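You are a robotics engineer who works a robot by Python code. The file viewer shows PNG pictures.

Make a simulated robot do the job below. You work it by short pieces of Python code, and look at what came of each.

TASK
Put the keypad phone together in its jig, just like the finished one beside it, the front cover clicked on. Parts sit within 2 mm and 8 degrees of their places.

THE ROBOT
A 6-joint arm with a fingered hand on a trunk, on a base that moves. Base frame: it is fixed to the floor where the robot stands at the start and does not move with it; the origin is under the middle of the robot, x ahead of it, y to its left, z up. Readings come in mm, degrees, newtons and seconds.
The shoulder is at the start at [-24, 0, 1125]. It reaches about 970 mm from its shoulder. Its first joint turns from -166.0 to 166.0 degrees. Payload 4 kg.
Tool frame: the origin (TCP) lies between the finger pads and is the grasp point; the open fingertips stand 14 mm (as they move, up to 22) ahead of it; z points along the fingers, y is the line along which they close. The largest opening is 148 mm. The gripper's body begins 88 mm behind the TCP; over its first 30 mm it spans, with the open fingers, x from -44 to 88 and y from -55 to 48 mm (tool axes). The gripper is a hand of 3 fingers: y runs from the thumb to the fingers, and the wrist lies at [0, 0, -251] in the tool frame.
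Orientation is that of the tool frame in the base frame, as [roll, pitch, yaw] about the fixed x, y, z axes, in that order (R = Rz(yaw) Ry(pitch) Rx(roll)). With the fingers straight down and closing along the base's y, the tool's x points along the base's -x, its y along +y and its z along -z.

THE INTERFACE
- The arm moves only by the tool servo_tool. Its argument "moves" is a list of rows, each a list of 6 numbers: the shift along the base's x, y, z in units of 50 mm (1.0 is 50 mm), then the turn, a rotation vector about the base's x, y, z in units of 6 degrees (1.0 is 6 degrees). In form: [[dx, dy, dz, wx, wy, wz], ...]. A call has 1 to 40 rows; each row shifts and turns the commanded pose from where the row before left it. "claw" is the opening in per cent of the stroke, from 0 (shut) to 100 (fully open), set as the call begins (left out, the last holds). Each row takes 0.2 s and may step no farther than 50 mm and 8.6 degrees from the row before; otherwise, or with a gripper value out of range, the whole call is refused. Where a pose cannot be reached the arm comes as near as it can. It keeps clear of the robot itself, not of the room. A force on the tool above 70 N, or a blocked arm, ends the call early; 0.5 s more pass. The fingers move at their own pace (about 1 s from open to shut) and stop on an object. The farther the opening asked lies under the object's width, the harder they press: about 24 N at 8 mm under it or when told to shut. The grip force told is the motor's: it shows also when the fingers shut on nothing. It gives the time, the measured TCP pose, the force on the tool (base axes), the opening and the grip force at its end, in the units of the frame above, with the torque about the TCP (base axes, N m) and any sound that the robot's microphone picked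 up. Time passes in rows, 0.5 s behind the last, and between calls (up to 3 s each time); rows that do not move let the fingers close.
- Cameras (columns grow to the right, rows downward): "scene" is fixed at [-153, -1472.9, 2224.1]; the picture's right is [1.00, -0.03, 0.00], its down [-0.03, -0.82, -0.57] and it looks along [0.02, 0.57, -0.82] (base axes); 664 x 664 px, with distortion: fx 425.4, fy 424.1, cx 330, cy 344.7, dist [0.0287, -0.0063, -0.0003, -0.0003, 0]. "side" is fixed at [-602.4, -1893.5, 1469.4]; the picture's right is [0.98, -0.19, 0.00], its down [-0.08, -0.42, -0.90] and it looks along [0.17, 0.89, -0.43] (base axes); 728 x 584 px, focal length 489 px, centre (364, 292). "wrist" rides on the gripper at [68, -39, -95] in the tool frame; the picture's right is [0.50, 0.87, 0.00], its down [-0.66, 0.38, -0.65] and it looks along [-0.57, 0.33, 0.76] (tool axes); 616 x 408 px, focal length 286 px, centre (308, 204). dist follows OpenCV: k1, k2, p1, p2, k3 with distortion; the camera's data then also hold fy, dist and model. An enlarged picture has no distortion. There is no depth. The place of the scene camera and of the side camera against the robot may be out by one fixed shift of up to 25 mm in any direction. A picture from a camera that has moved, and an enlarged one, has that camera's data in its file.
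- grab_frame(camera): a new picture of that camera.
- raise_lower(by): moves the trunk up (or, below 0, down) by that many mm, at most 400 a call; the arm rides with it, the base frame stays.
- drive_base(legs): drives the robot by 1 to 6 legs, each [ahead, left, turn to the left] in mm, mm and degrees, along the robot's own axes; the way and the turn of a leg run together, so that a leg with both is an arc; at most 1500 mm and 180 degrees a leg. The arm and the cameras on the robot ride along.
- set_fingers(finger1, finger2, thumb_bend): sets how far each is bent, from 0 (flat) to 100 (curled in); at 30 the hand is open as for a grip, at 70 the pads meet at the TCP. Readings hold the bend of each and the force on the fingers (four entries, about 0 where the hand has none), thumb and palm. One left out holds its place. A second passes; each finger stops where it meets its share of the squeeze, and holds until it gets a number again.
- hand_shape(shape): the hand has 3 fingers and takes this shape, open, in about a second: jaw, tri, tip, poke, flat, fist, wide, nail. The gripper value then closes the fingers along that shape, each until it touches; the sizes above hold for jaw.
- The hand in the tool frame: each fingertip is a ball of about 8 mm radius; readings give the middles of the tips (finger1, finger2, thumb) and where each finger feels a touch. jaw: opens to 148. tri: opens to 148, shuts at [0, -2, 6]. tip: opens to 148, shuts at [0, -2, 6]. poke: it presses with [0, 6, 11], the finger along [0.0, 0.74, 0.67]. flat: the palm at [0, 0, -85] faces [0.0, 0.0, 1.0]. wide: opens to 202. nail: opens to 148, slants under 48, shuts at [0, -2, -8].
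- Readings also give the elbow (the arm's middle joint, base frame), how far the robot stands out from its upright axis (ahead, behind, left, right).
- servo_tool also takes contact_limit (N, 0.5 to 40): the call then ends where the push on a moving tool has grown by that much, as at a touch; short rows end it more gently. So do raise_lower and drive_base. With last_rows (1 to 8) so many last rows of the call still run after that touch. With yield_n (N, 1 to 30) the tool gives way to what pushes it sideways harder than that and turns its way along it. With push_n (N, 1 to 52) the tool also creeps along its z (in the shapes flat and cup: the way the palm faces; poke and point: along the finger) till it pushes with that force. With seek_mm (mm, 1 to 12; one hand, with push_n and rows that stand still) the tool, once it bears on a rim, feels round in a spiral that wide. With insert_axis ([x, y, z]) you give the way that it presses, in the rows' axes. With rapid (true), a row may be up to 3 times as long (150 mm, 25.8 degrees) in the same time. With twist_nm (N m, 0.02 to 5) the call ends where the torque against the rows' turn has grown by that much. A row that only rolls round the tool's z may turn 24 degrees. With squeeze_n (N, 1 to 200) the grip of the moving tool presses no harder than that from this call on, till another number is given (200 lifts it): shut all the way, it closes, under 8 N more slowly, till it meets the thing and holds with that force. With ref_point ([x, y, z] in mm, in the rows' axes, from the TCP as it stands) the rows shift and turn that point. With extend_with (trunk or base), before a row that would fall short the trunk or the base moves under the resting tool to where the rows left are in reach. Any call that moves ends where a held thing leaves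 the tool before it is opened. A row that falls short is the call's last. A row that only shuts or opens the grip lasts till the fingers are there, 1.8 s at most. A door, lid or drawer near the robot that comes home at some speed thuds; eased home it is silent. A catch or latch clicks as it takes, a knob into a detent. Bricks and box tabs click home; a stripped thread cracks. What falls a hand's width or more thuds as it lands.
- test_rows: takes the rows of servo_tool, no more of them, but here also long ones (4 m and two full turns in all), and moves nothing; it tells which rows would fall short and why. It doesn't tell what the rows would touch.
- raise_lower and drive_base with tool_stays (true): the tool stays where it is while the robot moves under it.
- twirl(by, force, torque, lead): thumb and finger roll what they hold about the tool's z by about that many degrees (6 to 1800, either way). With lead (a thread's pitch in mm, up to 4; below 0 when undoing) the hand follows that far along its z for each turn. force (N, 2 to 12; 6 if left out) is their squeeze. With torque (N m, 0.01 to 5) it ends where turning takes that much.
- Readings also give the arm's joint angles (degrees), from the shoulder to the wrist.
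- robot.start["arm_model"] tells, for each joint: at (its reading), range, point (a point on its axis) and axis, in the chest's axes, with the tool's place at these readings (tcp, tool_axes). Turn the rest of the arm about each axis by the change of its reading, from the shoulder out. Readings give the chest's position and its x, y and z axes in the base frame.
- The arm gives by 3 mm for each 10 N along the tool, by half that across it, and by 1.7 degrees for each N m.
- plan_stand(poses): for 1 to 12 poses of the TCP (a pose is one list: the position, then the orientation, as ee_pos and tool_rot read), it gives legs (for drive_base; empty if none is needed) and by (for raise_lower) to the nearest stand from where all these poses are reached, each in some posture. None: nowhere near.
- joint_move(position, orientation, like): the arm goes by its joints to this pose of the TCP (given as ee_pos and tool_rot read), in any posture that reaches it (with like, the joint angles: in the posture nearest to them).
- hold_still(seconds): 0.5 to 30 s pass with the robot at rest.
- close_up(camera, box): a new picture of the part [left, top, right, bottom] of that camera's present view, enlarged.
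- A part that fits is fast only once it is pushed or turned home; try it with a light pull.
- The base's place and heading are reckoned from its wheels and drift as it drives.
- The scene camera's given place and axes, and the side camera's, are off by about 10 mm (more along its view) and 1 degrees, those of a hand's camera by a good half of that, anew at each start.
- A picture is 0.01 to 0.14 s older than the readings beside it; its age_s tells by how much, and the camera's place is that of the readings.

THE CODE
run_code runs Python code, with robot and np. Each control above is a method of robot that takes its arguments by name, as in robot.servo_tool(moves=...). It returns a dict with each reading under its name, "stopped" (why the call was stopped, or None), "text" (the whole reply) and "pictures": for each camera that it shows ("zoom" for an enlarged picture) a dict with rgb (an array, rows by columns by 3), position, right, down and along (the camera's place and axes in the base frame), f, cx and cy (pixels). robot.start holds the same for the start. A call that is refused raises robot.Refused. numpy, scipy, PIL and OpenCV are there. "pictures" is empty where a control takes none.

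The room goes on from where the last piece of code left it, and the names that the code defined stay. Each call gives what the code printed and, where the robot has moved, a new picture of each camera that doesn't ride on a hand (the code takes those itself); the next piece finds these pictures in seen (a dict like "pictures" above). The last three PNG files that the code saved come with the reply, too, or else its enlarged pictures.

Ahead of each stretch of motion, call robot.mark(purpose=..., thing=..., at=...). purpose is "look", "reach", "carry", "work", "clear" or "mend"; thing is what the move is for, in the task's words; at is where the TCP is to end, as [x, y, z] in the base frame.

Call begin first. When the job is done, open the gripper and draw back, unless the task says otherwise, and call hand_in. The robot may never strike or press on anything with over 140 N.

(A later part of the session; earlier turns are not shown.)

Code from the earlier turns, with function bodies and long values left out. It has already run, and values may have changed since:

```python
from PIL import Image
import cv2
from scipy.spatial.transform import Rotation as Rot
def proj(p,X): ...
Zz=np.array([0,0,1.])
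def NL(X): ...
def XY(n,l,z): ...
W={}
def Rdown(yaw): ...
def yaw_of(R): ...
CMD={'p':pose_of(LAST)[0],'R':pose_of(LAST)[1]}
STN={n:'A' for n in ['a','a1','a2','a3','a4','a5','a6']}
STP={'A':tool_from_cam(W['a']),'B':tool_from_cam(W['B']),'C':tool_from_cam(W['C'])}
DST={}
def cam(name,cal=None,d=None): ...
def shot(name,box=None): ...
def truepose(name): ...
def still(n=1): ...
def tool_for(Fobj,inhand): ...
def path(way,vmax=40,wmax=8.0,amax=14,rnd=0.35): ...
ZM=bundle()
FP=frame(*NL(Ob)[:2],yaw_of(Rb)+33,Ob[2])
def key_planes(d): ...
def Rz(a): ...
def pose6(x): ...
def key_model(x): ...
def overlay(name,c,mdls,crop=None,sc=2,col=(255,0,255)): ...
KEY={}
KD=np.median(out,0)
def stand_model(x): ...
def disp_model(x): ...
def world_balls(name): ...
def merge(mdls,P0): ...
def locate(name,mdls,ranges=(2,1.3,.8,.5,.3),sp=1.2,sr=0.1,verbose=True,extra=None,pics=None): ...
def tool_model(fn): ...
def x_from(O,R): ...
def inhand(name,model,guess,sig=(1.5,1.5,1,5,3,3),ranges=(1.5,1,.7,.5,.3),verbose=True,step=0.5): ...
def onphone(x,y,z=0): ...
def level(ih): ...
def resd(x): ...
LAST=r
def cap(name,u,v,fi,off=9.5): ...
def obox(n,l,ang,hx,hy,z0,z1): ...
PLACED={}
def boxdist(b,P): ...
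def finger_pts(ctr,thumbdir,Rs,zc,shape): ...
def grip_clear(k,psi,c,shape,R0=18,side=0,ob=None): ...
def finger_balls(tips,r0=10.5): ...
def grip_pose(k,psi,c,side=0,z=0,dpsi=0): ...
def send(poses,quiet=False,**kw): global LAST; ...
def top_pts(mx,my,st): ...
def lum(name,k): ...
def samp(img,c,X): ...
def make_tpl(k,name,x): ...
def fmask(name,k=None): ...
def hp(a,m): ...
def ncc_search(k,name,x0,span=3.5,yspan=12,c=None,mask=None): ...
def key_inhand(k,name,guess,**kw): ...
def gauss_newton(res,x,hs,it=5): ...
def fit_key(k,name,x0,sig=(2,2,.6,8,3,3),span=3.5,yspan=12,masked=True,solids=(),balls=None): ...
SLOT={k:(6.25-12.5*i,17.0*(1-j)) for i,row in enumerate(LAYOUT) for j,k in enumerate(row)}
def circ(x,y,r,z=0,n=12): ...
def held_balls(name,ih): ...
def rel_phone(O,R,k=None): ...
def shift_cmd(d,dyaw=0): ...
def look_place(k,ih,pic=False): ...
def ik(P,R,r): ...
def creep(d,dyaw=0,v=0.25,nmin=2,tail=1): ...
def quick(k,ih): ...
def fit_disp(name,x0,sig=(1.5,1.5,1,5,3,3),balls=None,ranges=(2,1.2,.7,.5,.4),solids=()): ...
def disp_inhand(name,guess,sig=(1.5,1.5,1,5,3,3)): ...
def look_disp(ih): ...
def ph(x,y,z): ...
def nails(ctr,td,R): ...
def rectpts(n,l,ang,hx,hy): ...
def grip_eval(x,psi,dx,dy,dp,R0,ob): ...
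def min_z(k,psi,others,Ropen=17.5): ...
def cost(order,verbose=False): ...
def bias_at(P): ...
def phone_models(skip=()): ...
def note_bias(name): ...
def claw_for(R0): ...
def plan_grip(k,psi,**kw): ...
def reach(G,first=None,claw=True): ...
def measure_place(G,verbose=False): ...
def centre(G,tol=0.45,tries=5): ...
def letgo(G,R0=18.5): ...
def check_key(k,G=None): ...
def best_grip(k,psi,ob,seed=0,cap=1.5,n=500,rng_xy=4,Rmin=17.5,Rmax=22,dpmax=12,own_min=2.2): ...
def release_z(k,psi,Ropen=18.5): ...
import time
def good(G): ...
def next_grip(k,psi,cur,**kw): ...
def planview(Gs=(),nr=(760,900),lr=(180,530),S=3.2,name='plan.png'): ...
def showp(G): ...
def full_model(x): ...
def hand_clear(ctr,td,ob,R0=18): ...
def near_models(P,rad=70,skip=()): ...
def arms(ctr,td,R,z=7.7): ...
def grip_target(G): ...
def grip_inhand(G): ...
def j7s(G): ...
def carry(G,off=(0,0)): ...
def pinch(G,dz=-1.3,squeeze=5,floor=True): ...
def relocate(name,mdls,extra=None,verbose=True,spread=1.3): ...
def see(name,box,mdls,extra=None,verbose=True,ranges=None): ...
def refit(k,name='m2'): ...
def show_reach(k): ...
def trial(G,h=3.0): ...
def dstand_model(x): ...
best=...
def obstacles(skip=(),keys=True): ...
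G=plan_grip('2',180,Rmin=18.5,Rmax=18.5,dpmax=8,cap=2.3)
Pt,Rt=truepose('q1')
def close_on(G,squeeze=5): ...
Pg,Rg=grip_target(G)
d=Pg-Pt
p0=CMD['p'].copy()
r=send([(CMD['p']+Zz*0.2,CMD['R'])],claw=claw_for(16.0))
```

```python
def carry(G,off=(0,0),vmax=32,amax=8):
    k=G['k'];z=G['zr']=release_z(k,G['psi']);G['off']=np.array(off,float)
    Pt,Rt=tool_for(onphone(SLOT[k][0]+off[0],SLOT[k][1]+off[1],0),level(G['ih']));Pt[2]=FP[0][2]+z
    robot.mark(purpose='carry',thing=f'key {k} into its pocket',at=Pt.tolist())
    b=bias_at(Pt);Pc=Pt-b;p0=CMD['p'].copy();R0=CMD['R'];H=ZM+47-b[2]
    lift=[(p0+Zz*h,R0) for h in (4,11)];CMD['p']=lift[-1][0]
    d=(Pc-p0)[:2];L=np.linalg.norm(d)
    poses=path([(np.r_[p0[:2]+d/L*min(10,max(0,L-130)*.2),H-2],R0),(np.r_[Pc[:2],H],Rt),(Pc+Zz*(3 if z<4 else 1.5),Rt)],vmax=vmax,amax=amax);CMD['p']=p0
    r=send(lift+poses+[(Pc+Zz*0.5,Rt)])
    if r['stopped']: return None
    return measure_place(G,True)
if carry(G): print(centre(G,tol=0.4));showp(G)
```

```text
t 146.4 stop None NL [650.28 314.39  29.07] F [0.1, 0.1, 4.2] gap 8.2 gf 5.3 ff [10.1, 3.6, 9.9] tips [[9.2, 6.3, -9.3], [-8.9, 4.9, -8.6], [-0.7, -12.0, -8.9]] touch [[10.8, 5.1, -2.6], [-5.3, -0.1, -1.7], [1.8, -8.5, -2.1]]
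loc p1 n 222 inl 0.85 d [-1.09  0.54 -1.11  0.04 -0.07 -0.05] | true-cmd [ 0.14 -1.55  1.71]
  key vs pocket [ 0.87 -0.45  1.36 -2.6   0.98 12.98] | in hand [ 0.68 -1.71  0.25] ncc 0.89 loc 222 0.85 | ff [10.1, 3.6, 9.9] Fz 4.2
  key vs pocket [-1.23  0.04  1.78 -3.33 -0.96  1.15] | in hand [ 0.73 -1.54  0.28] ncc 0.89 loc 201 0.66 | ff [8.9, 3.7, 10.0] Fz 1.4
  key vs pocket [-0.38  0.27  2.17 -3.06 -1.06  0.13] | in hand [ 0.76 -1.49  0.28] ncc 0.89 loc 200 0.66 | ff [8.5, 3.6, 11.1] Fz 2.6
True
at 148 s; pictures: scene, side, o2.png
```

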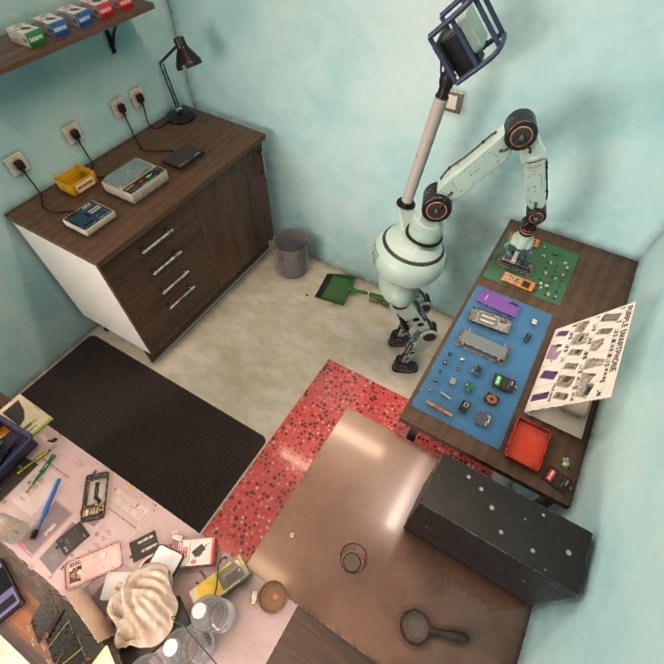

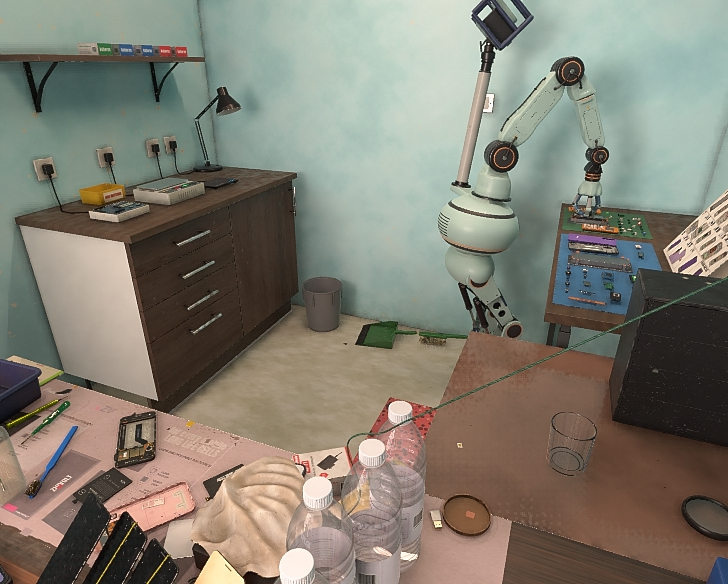

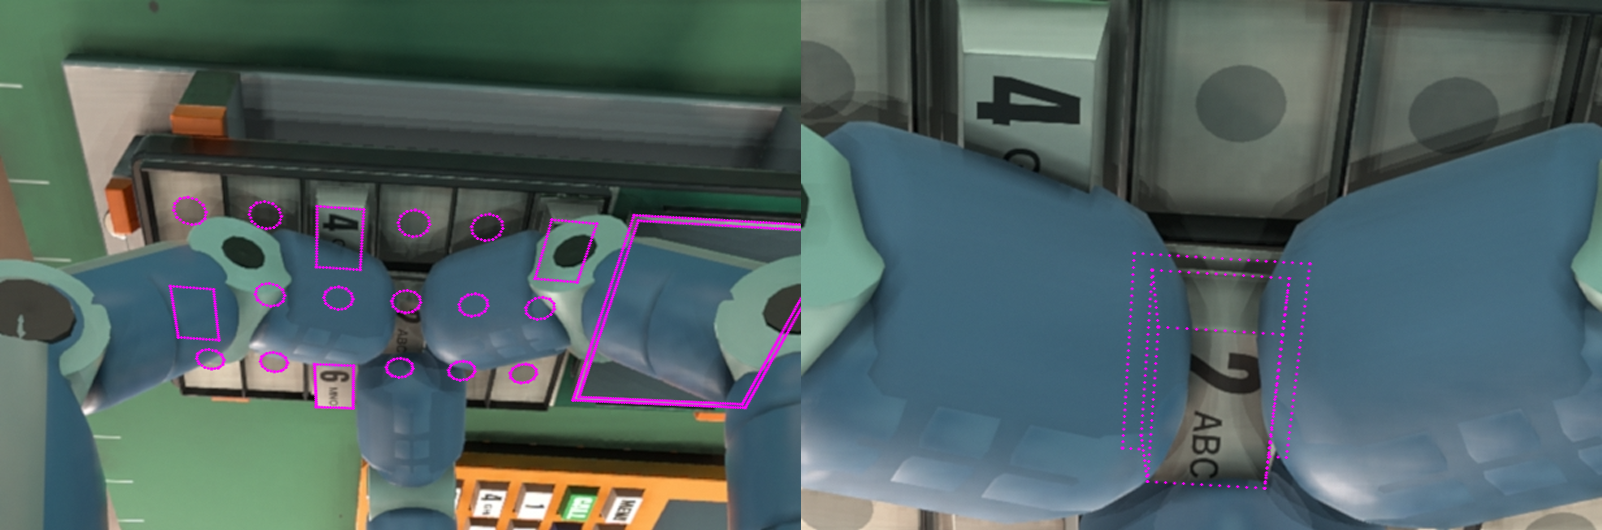

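```python
def clear_z(G,Ropen):
    """lowest TCP height over the pocket floor at which the fingers open clear of placed keys, for the grip as it is"""
    k=G['k'];Pt,Rt=tool_for(onphone(*SLOT[k],0),level(G['ih']));c=FP[1].T@(Pt-FP[0]);u=FP[1].T@(-Rt[:,1]);td=np.degrees(np.arctan2(u[1],u[0]))
    A=np.vstack([arms(c[:2],td,R,8) for R in(11,12.7,(12.7+Ropen)/2,Ropen)]);Nn_=np.vstack([nails(c[:2],td,R) for R in(12.7,Ropen)]);z=1.9
    bs=[obox(*SLOT[o],0,3.9,6.15,0,6.2) for o in PLACED]+[obox(34.8,0,0,18,22,0,2.5),obox(58.5,0,0,2.3,7,0,2.8)]
    for b in bs:
        while z<6.3 and (boxdist(b,A+[0,0,z]).min()<7.7 or boxdist(b,Nn_+[0,0,z]).min()<0.3): z+=0.2
    return 2.9 if z<2 else z+0.9
print([(R,clear_z(G,R)) for R in (15,16,18.5)])
G['zr']=clear_z(G,15.5)
print(centre(G,tol=0.35));showp(G);print(LAST['touch'],LAST['fingertips'])
```

```text
[(15, 4.600000000000001), (16, 5.000000000000002), (18.5, 5.8000000000000025)]
  key vs pocket [-1.23 -0.28  3.31 -3.37 -0.9  -0.17] | in hand [ 0.74 -1.47  0.31] ncc 0.89 loc 203 0.7 | ff [8.4, 3.6, 8.9] Fz -0.8
  key vs pocket [-0.42  0.09  4.46 -3.23 -0.87 -0.12] | in hand [ 0.76 -1.5   0.29] ncc 0.88 loc 207 0.7 | ff [8.5, 3.6, 8.9] Fz 0.3
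True
[[8.7, 0.3, -2.4], [-5.6, -1.2, -1.5], [3.1, -8.5, -2.2]] [[9.4, 5.4, -9.4], [-8.9, 4.9, -8.6], [-0.3, -12.0, -7.8]]
at 149 s; pictures: scene, side, o2.png
```

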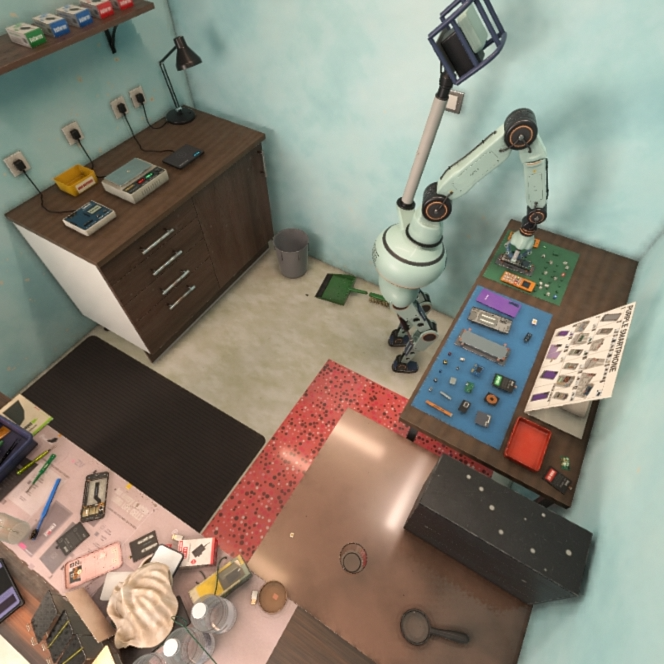

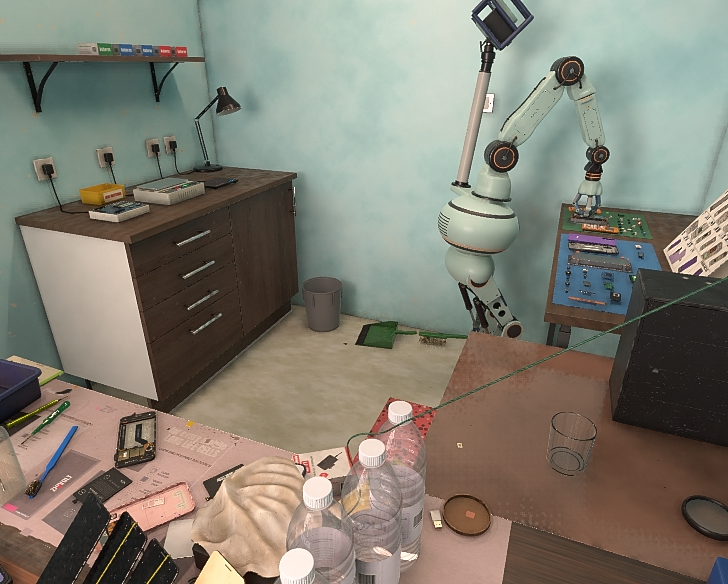

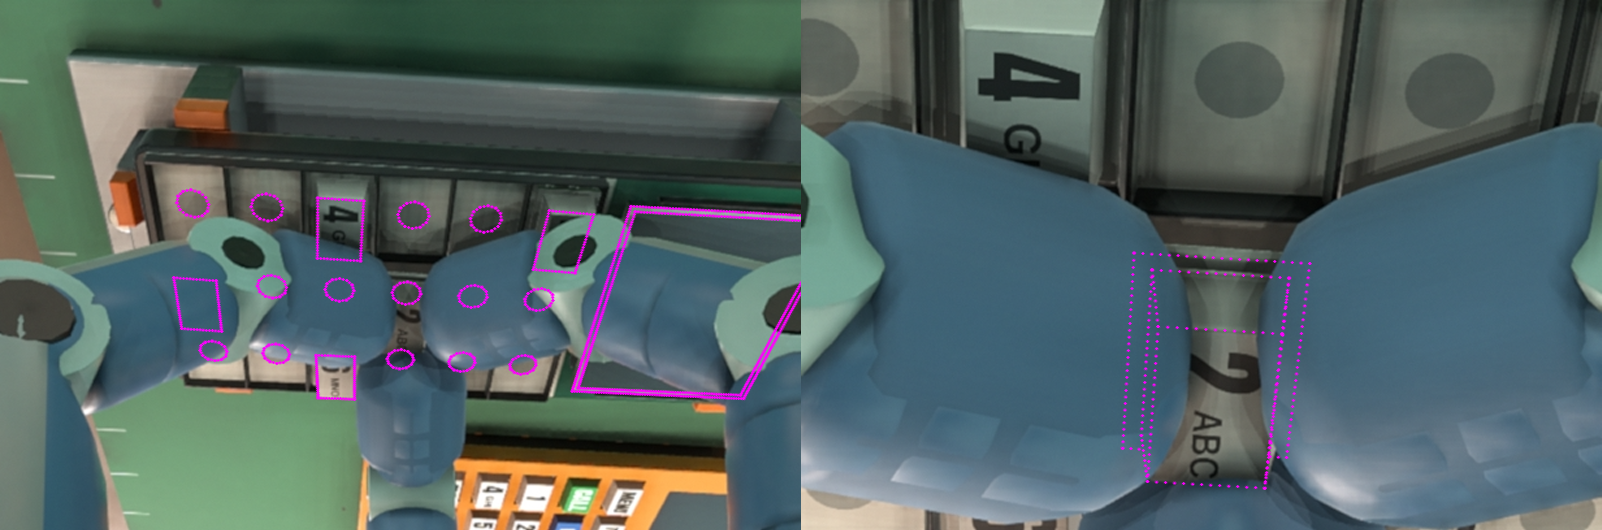

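```python
print(letgo(G,15.5))
```

```text
t 149.8 stop None NL [648.64 313.8   32.77] F [-0.19, -0.14, 0.0] gap 14.5 gf 0.0 ff [0.0, 0.1, 0.0] tips [[13.4, 7.4, -7.9], [-12.0, 7.0, -8.0], [-0.2, -15.3, -8.1]] touch None
LANDED 2 free fit [-0.23  0.19  0.53  2.77 -0.29 -0.4 ] final [-0.21 -0.51  0.01  0.66 -0.17 -0.06] {'ncc0': 0.68, 'ncc': 0.83, 'vis': 1.0, 'n': 284, 'inl': 0.83} OK
True
at 150 s; pictures: scene, side, o3.png
```

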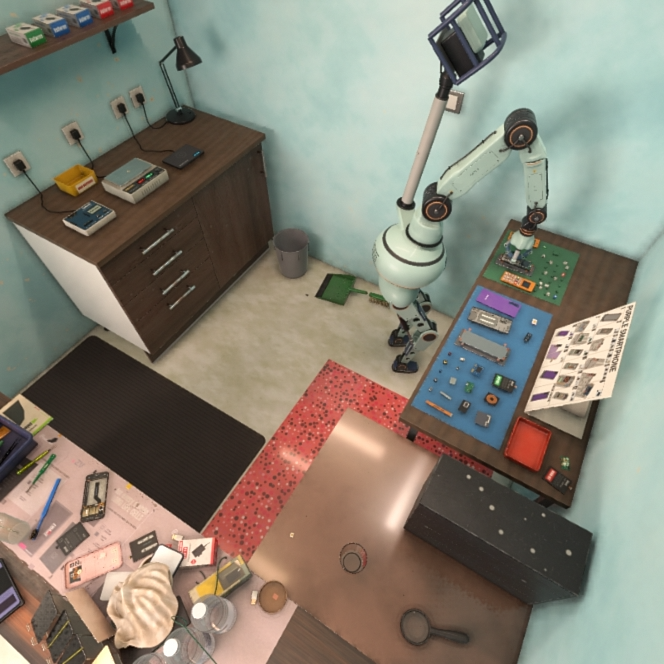

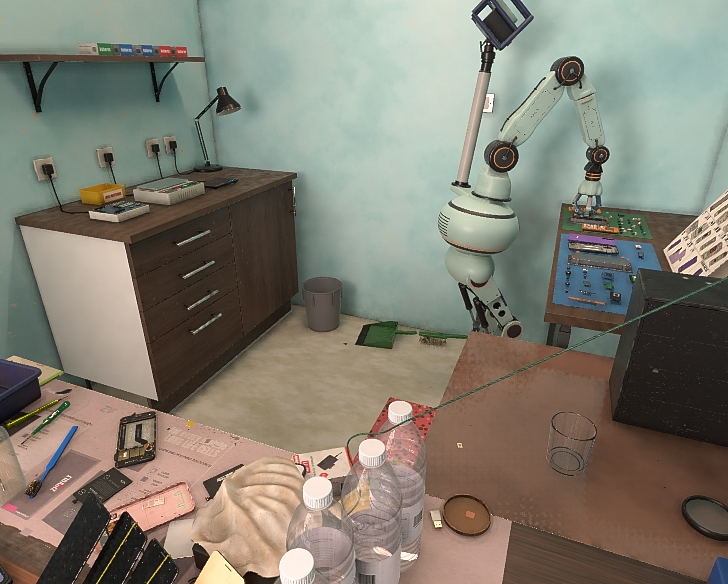

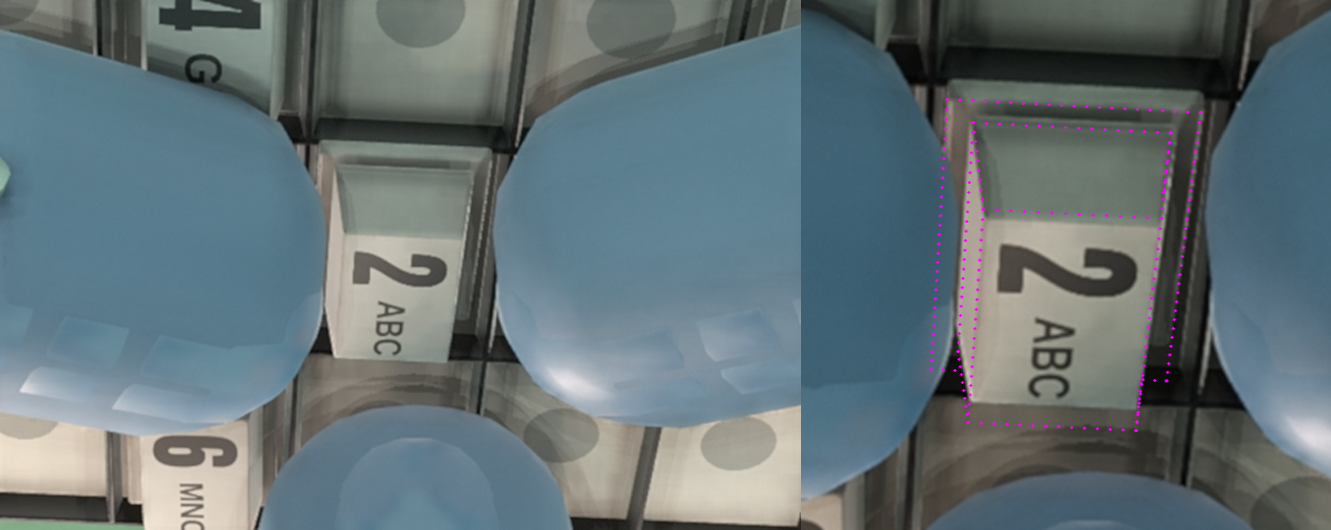

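```python
def solids_of(k):
    sol=[]
    for o,xo in PLACED.items():
        if o==k: continue
        O,R=pose6(xo);pl=key_planes(KD);n=pl[:,:3]@R.T;sol.append(np.c_[n,pl[:,3]+n@O])
    return sol
def fit_landed(k,name='p2',verbose=True):
    sol=solids_of(k);res=[]
    for tx,ty,z in [(0,0,0),(7,0,.9),(-7,0,.9),(0,10,.9),(0,-10,.9)]:
        O,R=onphone(*SLOT[k],z);x0=x_from(O,R@Rot.from_rotvec([tx,ty,0],degrees=True).as_matrix())
        x,info=fit_key(k,name,x0,sig=(3,3,.3,10,6,6),span=3.5,yspan=16,solids=sol);res.append((info['ncc']+0.3*info['inl'],x,info))
        if tx==0 and ty==0 and info['ncc']>0.97: break
    res.sort(key=lambda a:-a[0])
    if verbose:
        for s,x,info in res[:3]: print('   ',rel_phone(*pose6(x),k),info)
    return res[0][1],res[0][2]
x,info=fit_landed('2')
Image.fromarray(overlay('p2',cam('p2'),[key_model(x)],sc=1.8)).save('o3.png')
```

```text
[-0.29  1.82  1.28  9.84 -0.14 -0.06] {'ncc0': 0.75, 'ncc': 0.96, 'vis': 1.0, 'n': 292, 'inl': 0.89}
    [-0.23  0.18  0.53  2.76 -0.3  -0.39] {'ncc0': 0.68, 'ncc': 0.82, 'vis': 1.0, 'n': 285, 'inl': 0.87}
    [-0.35  0.28  1.48 -1.9   0.1  -0.93] {'ncc0': 0.62, 'ncc': 0.77, 'vis': 1.0, 'n': 247, 'inl': 0.84}
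at 150 s; pictures: o3.png
```

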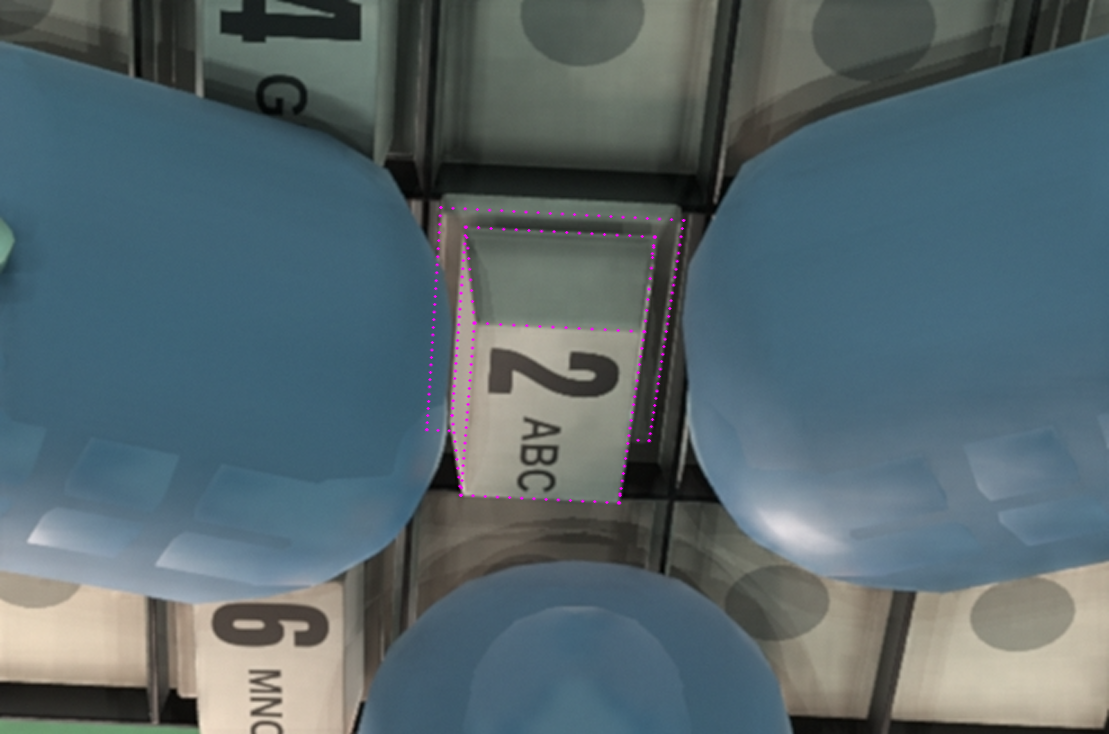

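```python
def check_key(k,G=None):
    ball=lambda n:[(onphone(SLOT[k][0],SLOT[k][1]+y,3)[0],8) for y in(-3.5,3.5)]
    see('p1',[150,75,470,287],phone_models(skip=(k,)),extra=ball,verbose=False)
    uv=proj(dict(cam('p1'),f=286.2,cx=308,cy=204),onphone(*SLOT[k],3)[0])[0]
    shot('p2',[uv[0]-55,uv[1]-36.5,uv[0]+55,uv[1]+36.5]);STN['p2']='p1'
    x,info=fit_landed(k,verbose=False);e=rel_phone(*pose6(x),k)
    flat=np.hypot(e[3],e[4])<3.6 and info['ncc']>0.92
    if flat: x,info=fit_key(k,'p2',x_from(*onphone(*SLOT[k],0)),sig=(3,3,.03,10,.3,.3),span=3.5,yspan=20,solids=solids_of(k))
    e2=rel_phone(*pose6(x),k);ok=flat and np.abs(e2[:2]).max()<0.85 and info['ncc']>0.92
    print('LANDED',k,'free fit',e,'final',e2,info,'OK' if ok else 'CHECK')
    PLACED[k]=x
    im=W['p2']['rgb'].astype(np.float32);im=(255*(im/255)**0.75).astype(np.uint8)
    Image.fromarray(np.hstack([cv2.resize(im,None,fx=1.3,fy=1.3,interpolation=cv2.INTER_CUBIC),overlay('p2',cam('p2'),[key_model(x)],crop=530)])).save('o3.png')
    return ok
PLACED['2']=x
AZ=np.radians([30,150,-90])
def nudge_plan(k,d,Ropen,zb=6.7,tilt=6,finger=None,over=1.5,dyaw=0,contact=None):
    """push key k along d (phone axes, unit) with one fingertip; returns true poses: over the start, start, end"""
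    P,R=truepose('p1');R=Rz(dyaw)@Rdown(yaw_of(R));d=np.r_[d,0.];d/=np.linalg.norm(d);dw=FP[1]@d
    us=[np.array([np.cos(a),np.sin(a),0]) for a in AZ]
    i=finger if finger is not None else int(np.argmax([-(R@u)@dw for u in us]));uw=R@us[i]
    Rt=Rot.from_rotvec(np.cross(Zz,uw)*np.radians(tilt)).as_matrix()@R;tip=us[i]*Ropen+[0,-0.3,-8]
    O,Rk=pose6(PLACED[k]);dk=Rk.T@dw;s=min(KD[5]/(abs(dk[0])+1e-9),KD[6]/(abs(dk[1])+1e-9))
    edge=O+Rk@np.r_[-dk[:2]*s,KD[7]] if contact is None else O+Rk@np.r_[contact,KD[7]]
    e=rel_phone(O,Rk,k);need=max(-(e[:2]@d[:2]),0.5)
    def pose(back,z):
        c=edge-dw*back;c[2]=FP[0][2]+z+8;return c-Rt@tip,Rt
    print('finger',i,'angle off',np.degrees(np.arccos(-uw@dw)).round(0),'edge height',(edge[2]-FP[0][2]).round(1),'need',round(need,1))
    return [pose(9.5,zb+3),pose(9,zb),pose(4.7-need-over,zb)]
pl=nudge_plan('2',(0,-1),15.5)
P,R=truepose('p1');b=P-CMD['p'];print(b,bias_at(P));b=0.5*b+0.5*bias_at(P)
print([ (FP[1].T@(p-FP[0])-np.r_[SLOT['2'],0]).round(1) for p,_ in [(P,R)]+pl])
```

```text
finger 0 angle off 56.0 edge height 8.4 need 1.8
[-1.15  0.03  1.9 ] [-0.18 -0.47  2.32]
[array([ 0.5, -1.2,  4.7]), array([-13.5,   6.9,  11.3]), array([-13.5,   6.4,   8.3]), array([-13.5,  -1.2,   8.3])]
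at 150 s; pictures: none, as the robot has not moved
```

```python
robot.mark(purpose='mend',thing='key 2 into its pocket',at=pl[-1][0].tolist())
p0=CMD['p'].copy();Rt=pl[0][1];Rh=Rot.from_rotvec(Rot.from_matrix(Rt@CMD['R'].T).as_rotvec()/2).as_matrix()@CMD['R']
A,B_,C_=[p-b for p,_ in pl]
send([(p0+Zz*5,CMD['R']),((p0+A)/2+Zz*4.5,Rh),(A,Rt),(B_,Rt),(B_*0.6+C_*0.4,Rt),(B_*0.25+C_*0.75,Rt),(C_,Rt)])
print(check_key('2'));P,R=truepose('p1');print((FP[1].T@(P-FP[0])-np.r_[SLOT['2'],0]).round(1))
Image.fromarray(overlay('p1',cam('p1'),phone_models(),sc=1.6)).save('o2.png')
```

```text
t 151.7 stop None NL [634.97 314.46  36.87] F [0.8, 0.4, 0.0] gap 14.5 gf 0.1 ff [0.2, 0.1, 0.1] tips [[13.4, 7.4, -7.9], [-12.0, 7.0, -8.0], [-0.2, -15.3, -8.1]] touch None
LANDED 2 free fit [-1.18 -2.93  0.93  2.23 14.03 -0.72] final [-1.18 -2.93  0.93  2.23 14.03 -0.72] {'ncc0': 0.05, 'ncc': 0.53, 'vis': 0.06, 'n': 11, 'inl': 0.77} CHECK
False
[-13.4  -1.2   7.9]
at 152 s; pictures: scene, side, o3.png, o2.png
```

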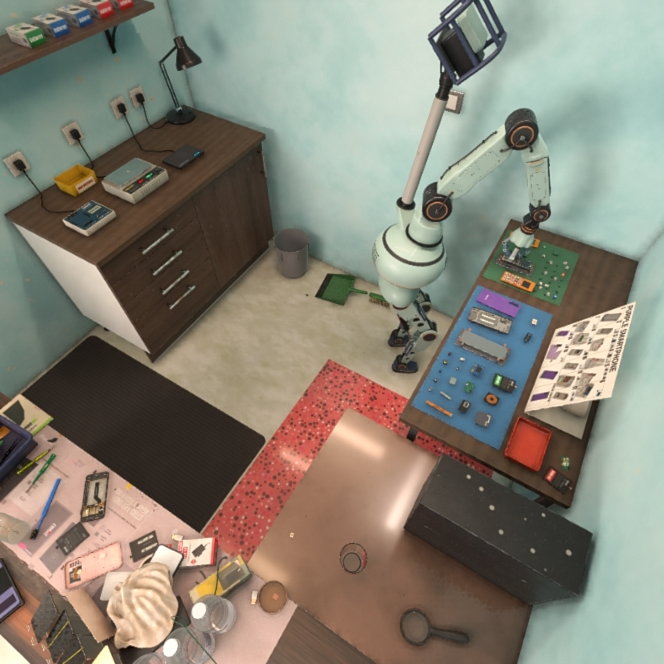

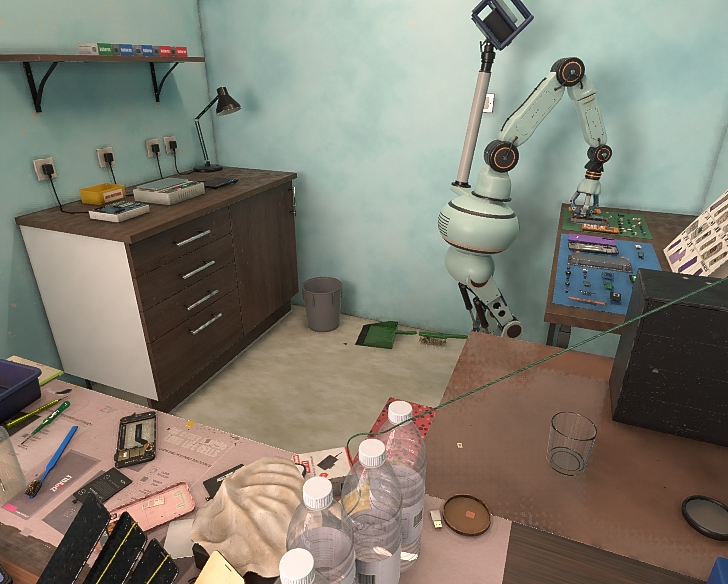

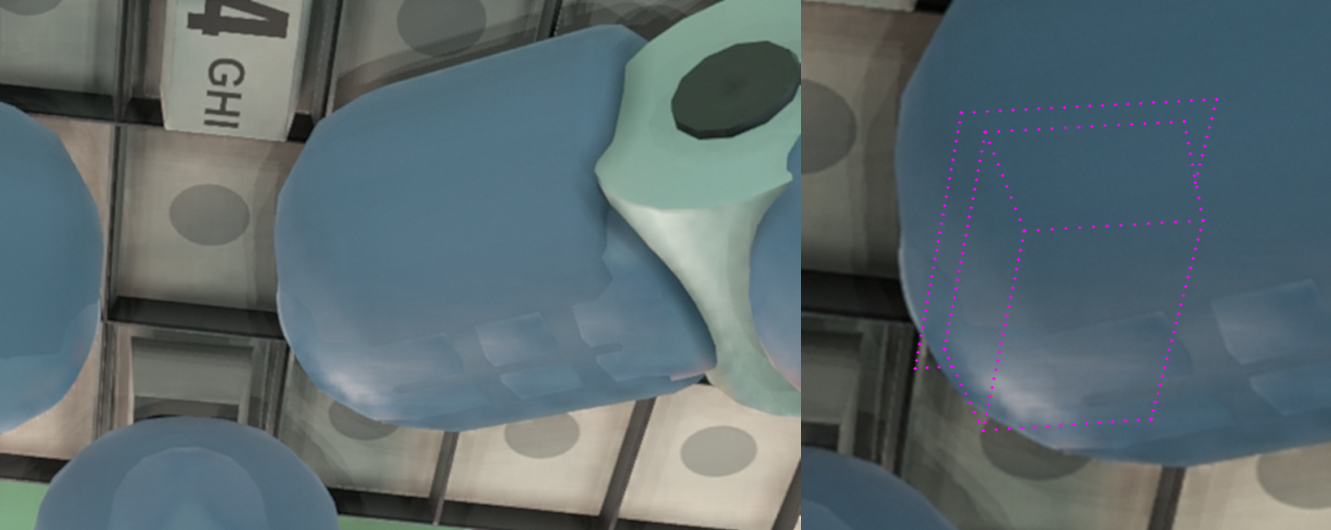

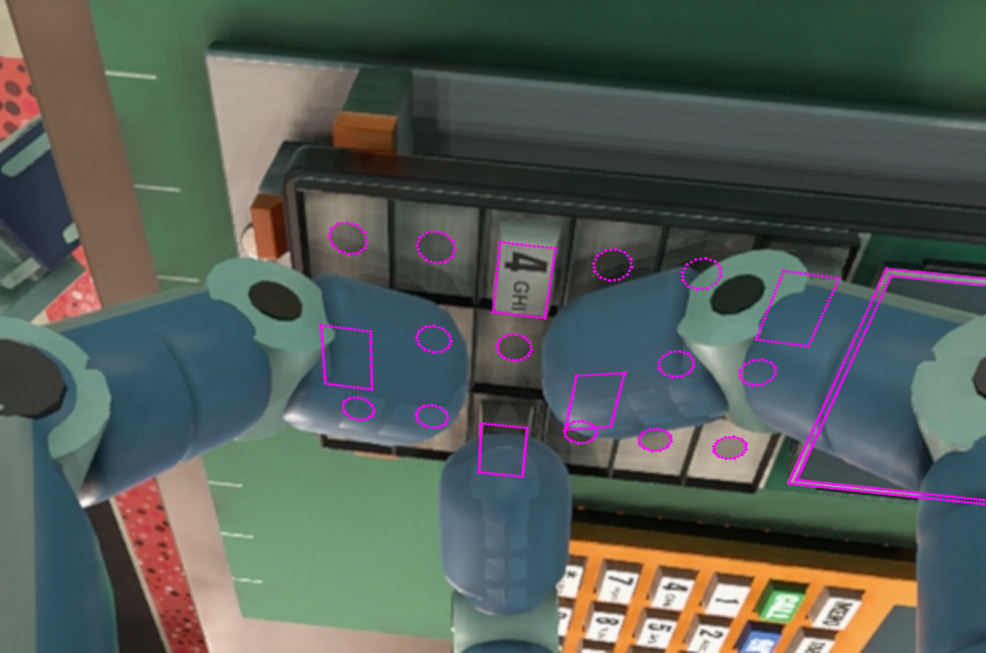

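```python
PLACED['2']=x_from(*onphone(*SLOT['2'],0))
G=plan_grip('#',270,Rmin=18.5);j7s(G)
G['p'][2]=9 if grip_eval(KEY['#'],270,G['p'][0],G['p'][1],9,18.5,obstacles(skip=('#',)))[1]>1.5 else -9
print(G['p'],grip_eval(KEY['#'],270,*G['p'],obstacles(skip=('#',)))[:4])
robot.mark(purpose='clear',thing='key 2',at=(CMD['p']+Zz*12).tolist())
Pn=onphone(SLOT['2'][0]+2,SLOT['2'][1]+8,20)[0]-b
send(path([(CMD['p']+Zz*7+FP[1]@[0,2,0],CMD['R']),(Pn,Rdown(yaw_of(CMD['R'])-8))],vmax=30,amax=10))
print(check_key('2'))
```

```text
grip # 270 [ 1.8 -4.   0.6 18.5] own/pre/fin [2.3 1.  2.3] st(0, 0) J7 120
  roll 0 J7 grip 120 place -72 now 47.4
  roll 120 J7 grip 0 place 168 now 47.4
  roll -120 J7 grip -120 place 48 now 47.4
[ 1.84 -4.    9.   18.5 ] (np.float64(3.915899661584863), np.float64(1.814918820509968), np.float64(4.225140940110704), 'BACK')
t 152.7 stop None NL [650.24 322.35  47.37] F [-0.8, 0.1, 0.4] gap 14.5 gf 0.0 ff [0.0, 0.0, 0.0] tips [[13.4, 7.4, -7.9], [-12.0, 7.0, -8.0], [-0.2, -15.3, -8.1]] touch None
LANDED 2 free fit [ 0.9  -0.6  -0.42  0.46 -1.71  0.18] final [ 0.85 -0.28 -0.01  0.45 -0.89  0.06] {'ncc0': 0.82, 'ncc': 0.99, 'vis': 0.96, 'n': 253, 'inl': 0.88} OK
True
at 153 s; pictures: scene, side, o3.png
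```

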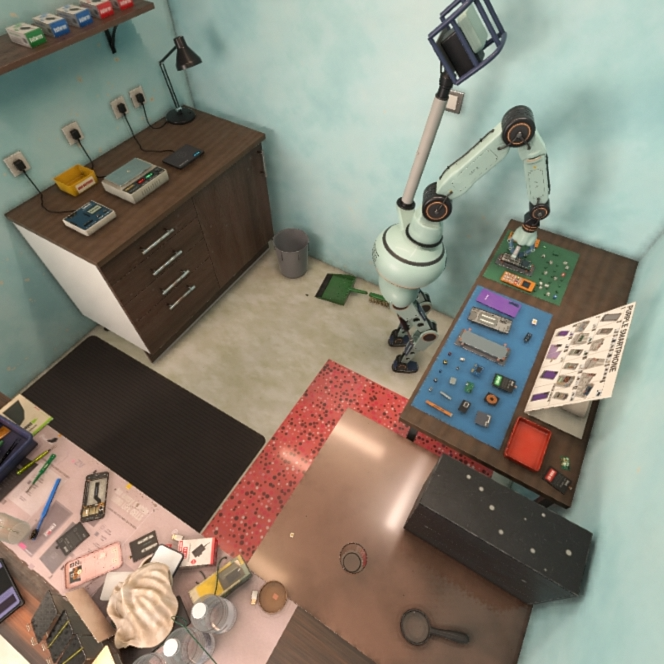

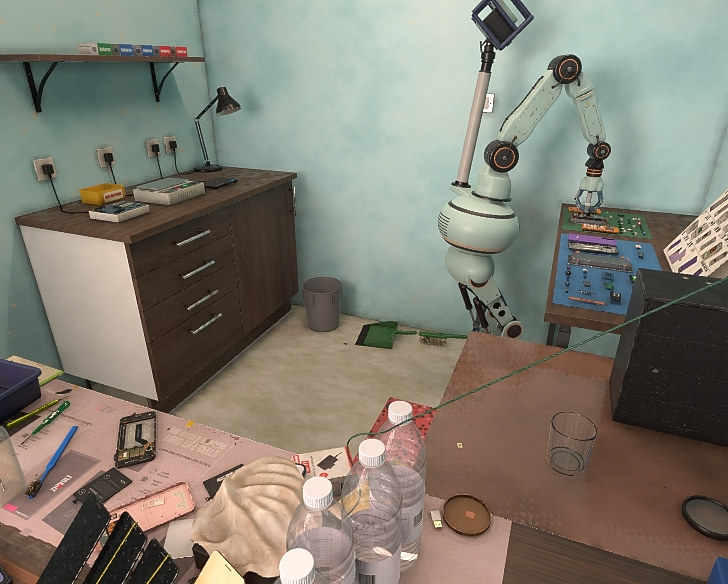

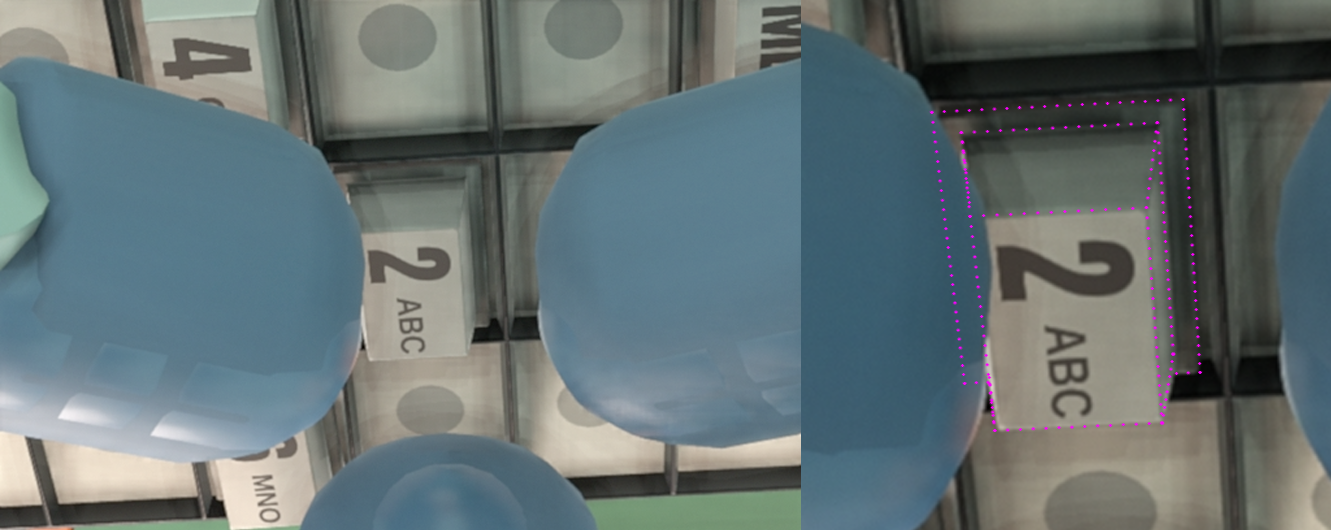

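```python
print(DST['p1']);li=relocate('p1',phone_models(skip=('2',)),extra=lambda n:[(onphone(SLOT['2'][0],SLOT['2'][1]+y,3)[0],8) for y in(-3.5,3.5)])
Image.fromarray(overlay('p1',cam('p1'),phone_models(),sc=2)).save('o2.png');print(SLOT,{k:rel_phone(*pose6(x),k).round(2) for k,x in PLACED.items()})
```

```text
[-1.57  0.54 -0.58  0.06  0.05  0.13]
loc p1 n 160 inl 0.56 d [-1.57  0.54 -0.58  0.06  0.05  0.13] | true-cmd [ 0.55 -1.27  1.5 ]
{'MENU': (6.25, 17.0), 'TORCH': (6.25, 0.0), 'BACK': (6.25, -17.0), 'CALL': (-6.25, 17.0), 'OK': (-6.25, 0.0), 'END': (-6.25, -17.0), '1': (-18.75, 17.0), '2': (-18.75, 0.0), '3': (-18.75, -17.0), '4': (-31.25, 17.0), '5': (-31.25, 0.0), '6': (-31.25, -17.0), '7': (-43.75, 17.0), '8': (-43.75, 0.0), '9': (-43.75, -17.0), '*': (-56.25, 17.0), '0': (-56.25, 0.0), '#': (-56.25, -17.0)} {'MENU': array([-0.21,  0.09, -0.03,  0.45, -0.56, -1.79]), '4': array([ 0.25,  0.29,  0.01,  0.72, -0.14, -0.77]), '6': array([-0.08,  0.2 , -0.01,  0.59, -0.72,  1.32]), '0': array([ 0.35, -0.1 , -0.02,  0.72, -0.89, -1.  ]), '2': array([ 0.85, -0.28, -0.01,  0.45, -0.89,  0.06])}
at 153 s; pictures: o2.png
```

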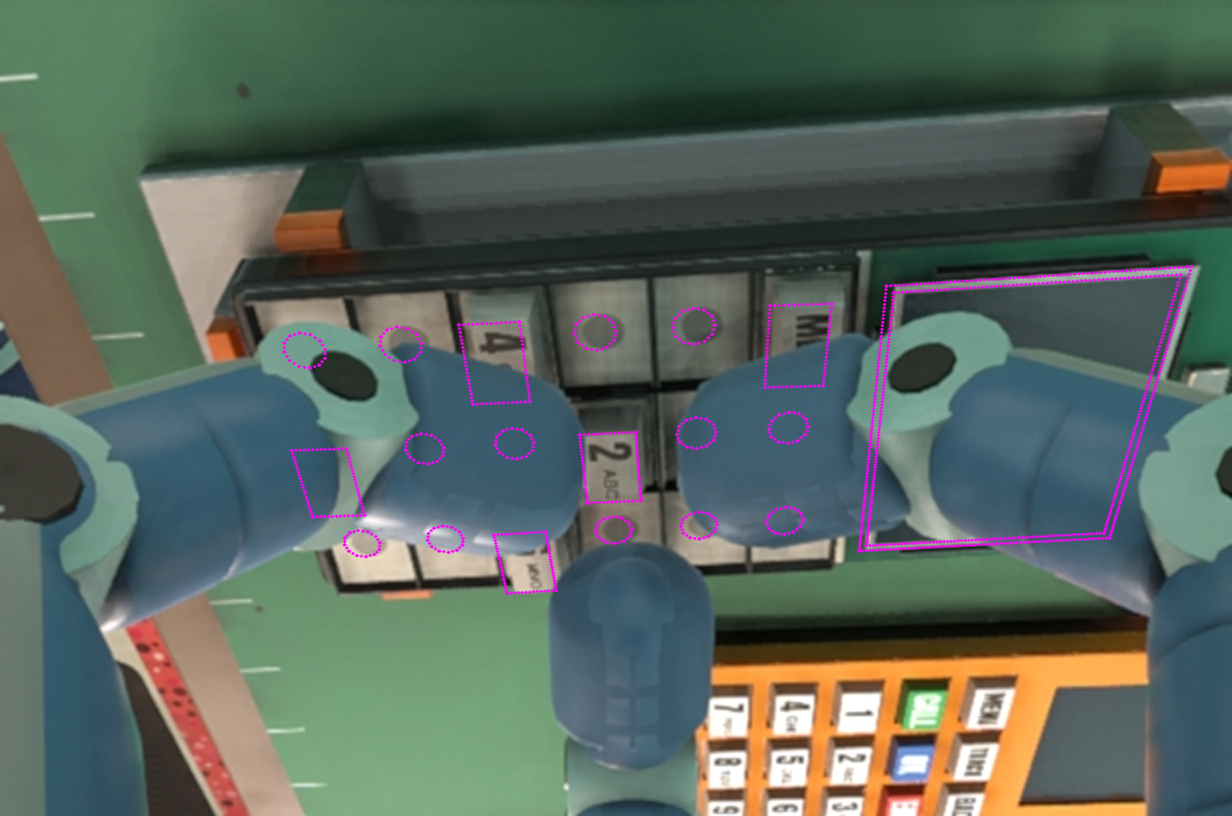

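```python
def relocate(name,mdls,extra=None,verbose=True,spread=0.8):
    e=W[name]['cmd'][0]+bias_at(W[name]['cmd'][0])-STP[name][0];base=np.array([0.3,0.8,-0.3])
    if np.abs(e-base).max()<3: base=0.5*base+0.5*e
    best=None;ex=None
    for d in [(i,j) for i in range(-2,3) for j in range(-2,3) if i*i+j*j<6]:
        DST[name]=np.r_[base+np.r_[np.array(d)*spread,0],0,0,0]
        if extra and ex is None: ex=extra(name)
        info=locate(name,mdls,extra=ex,verbose=False,ranges=(.8,.5,.3),sp=0.8)
        s=info['inl']-0.015*np.linalg.norm(DST[name][:3]-base)
        if best is None or s>best[0]: best=(s,DST[name].copy(),info)
    DST[name]=best[1];info=locate(name,mdls,extra=ex,verbose=False,ranges=(.4,.3))
    if verbose: print('loc',name,'n',info['n'],'inl',info['inl'],'d',DST[name],'| true-cmd',truepose(name)[0]-W[name]['cmd'][0])
    return info
t0=time.time();li=relocate('p1',phone_models(skip=('2',)),extra=lambda n:[(onphone(SLOT['2'][0],SLOT['2'][1]+y,3)[0],8) for y in(-3.5,3.5)]);print(time.time()-t0)
x,info=fit_key('2','p2',x_from(*onphone(*SLOT['2'],0)),sig=(3,3,.03,10,.3,.3),span=3.5,yspan=20,solids=solids_of('2'));PLACED['2']=x;print(rel_phone(*pose6(x),'2'),info)
Image.fromarray(overlay('p1',cam('p1'),phone_models(),sc=2)).save('o2.png')
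```

```text
loc p1 n 212 inl 0.87 d [-2.48  1.16 -0.49  0.08  0.    0.18] | true-cmd [-0.37 -0.65  1.59]
1.7388553619384766
[-0.24 -0.31 -0.01  0.47 -0.92  0.12] {'ncc0': 0.81, 'ncc': 0.99, 'vis': 0.96, 'n': 254, 'inl': 0.88}
at 153 s; pictures: o2.png
```

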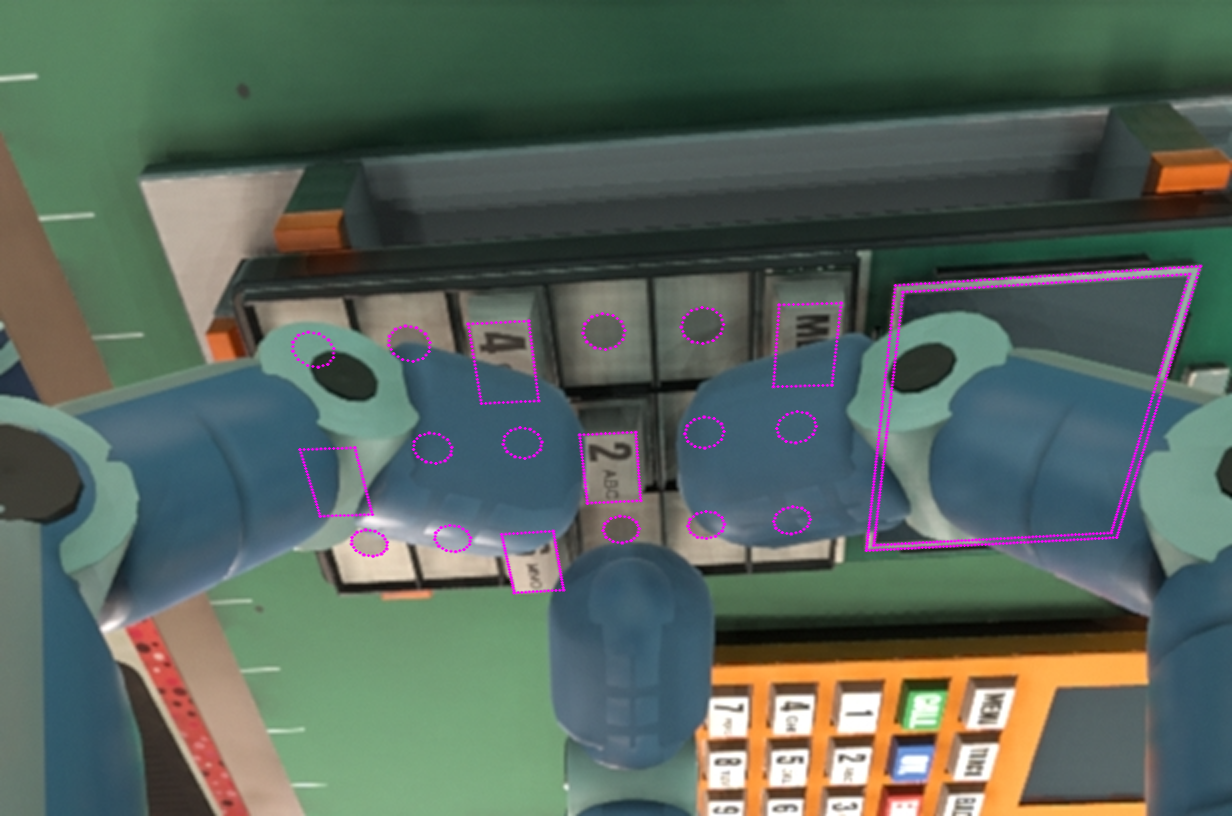

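```python
def reach(G,first=None,claw=True,hover=17):
    k=G['k'];Pg,Rg=grip_target(G);robot.mark(purpose='reach',thing=f'key {k}',at=Pg.tolist())
    p0=CMD['p'].copy();b=bias_at(Pg);H=ZM+47-bias_at(p0)[2]
    way=([(np.r_[p0[:2],H],CMD['R'])] if p0[2]<H-4 else [])+[(np.r_[(Pg-b)[:2],max(H-2,(Pg-b)[2]+hover+15)],Rg),(Pg-b+Zz*hover,Rg)]
    kw=dict(claw=claw_for(G['p'][3])) if claw else {}
    send(path(way,vmax=42,amax=15),**kw)
    see('m1',[160,45,460,244],near_models(Pg,rad=85));note_bias('m1')
    c=cam('m1');uv=proj(dict(c,f=286.2,cx=308,cy=204),XY(*KEY[k][:3])+Zz*3)[0]
    shot('m2',[uv[0]-52,uv[1]-34.5,uv[0]+52,uv[1]+34.5]);STN['m2']='m1'
    refit(k);show_reach(k)
G['p']=np.array([0.8,-1.5,9,18.5]);print(grip_eval(KEY['#'],270,*G['p'],obstacles(skip=('#',)))[:4])
note_bias('p1');reach(G)
```

```text
(np.float64(4.902424224336609), np.float64(0.6740533921565248), np.float64(2.6154362544611534), 'BACK')
t 155.2 stop None NL [756.97 437.81  16.27] F [-0.3, 0.0, -0.4] gap 20.7 gf 0.1 ff [0.0, 0.1, 0.0] tips [[15.8, 9.3, -7.9], [-16.2, 9.3, -7.7], [0.5, -19.0, -7.8]] touch None
loc m1 n 289 inl 0.68 d [ 0.04  0.68  0.78 -0.04  0.43 -0.29] | true-cmd [-0.45  0.8   2.64]
key # moved [ 0.06  0.11 -0.01 -0.4  -0.    0.  ] 0.98 225
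at 155 s; pictures: scene, side, o1.png
```

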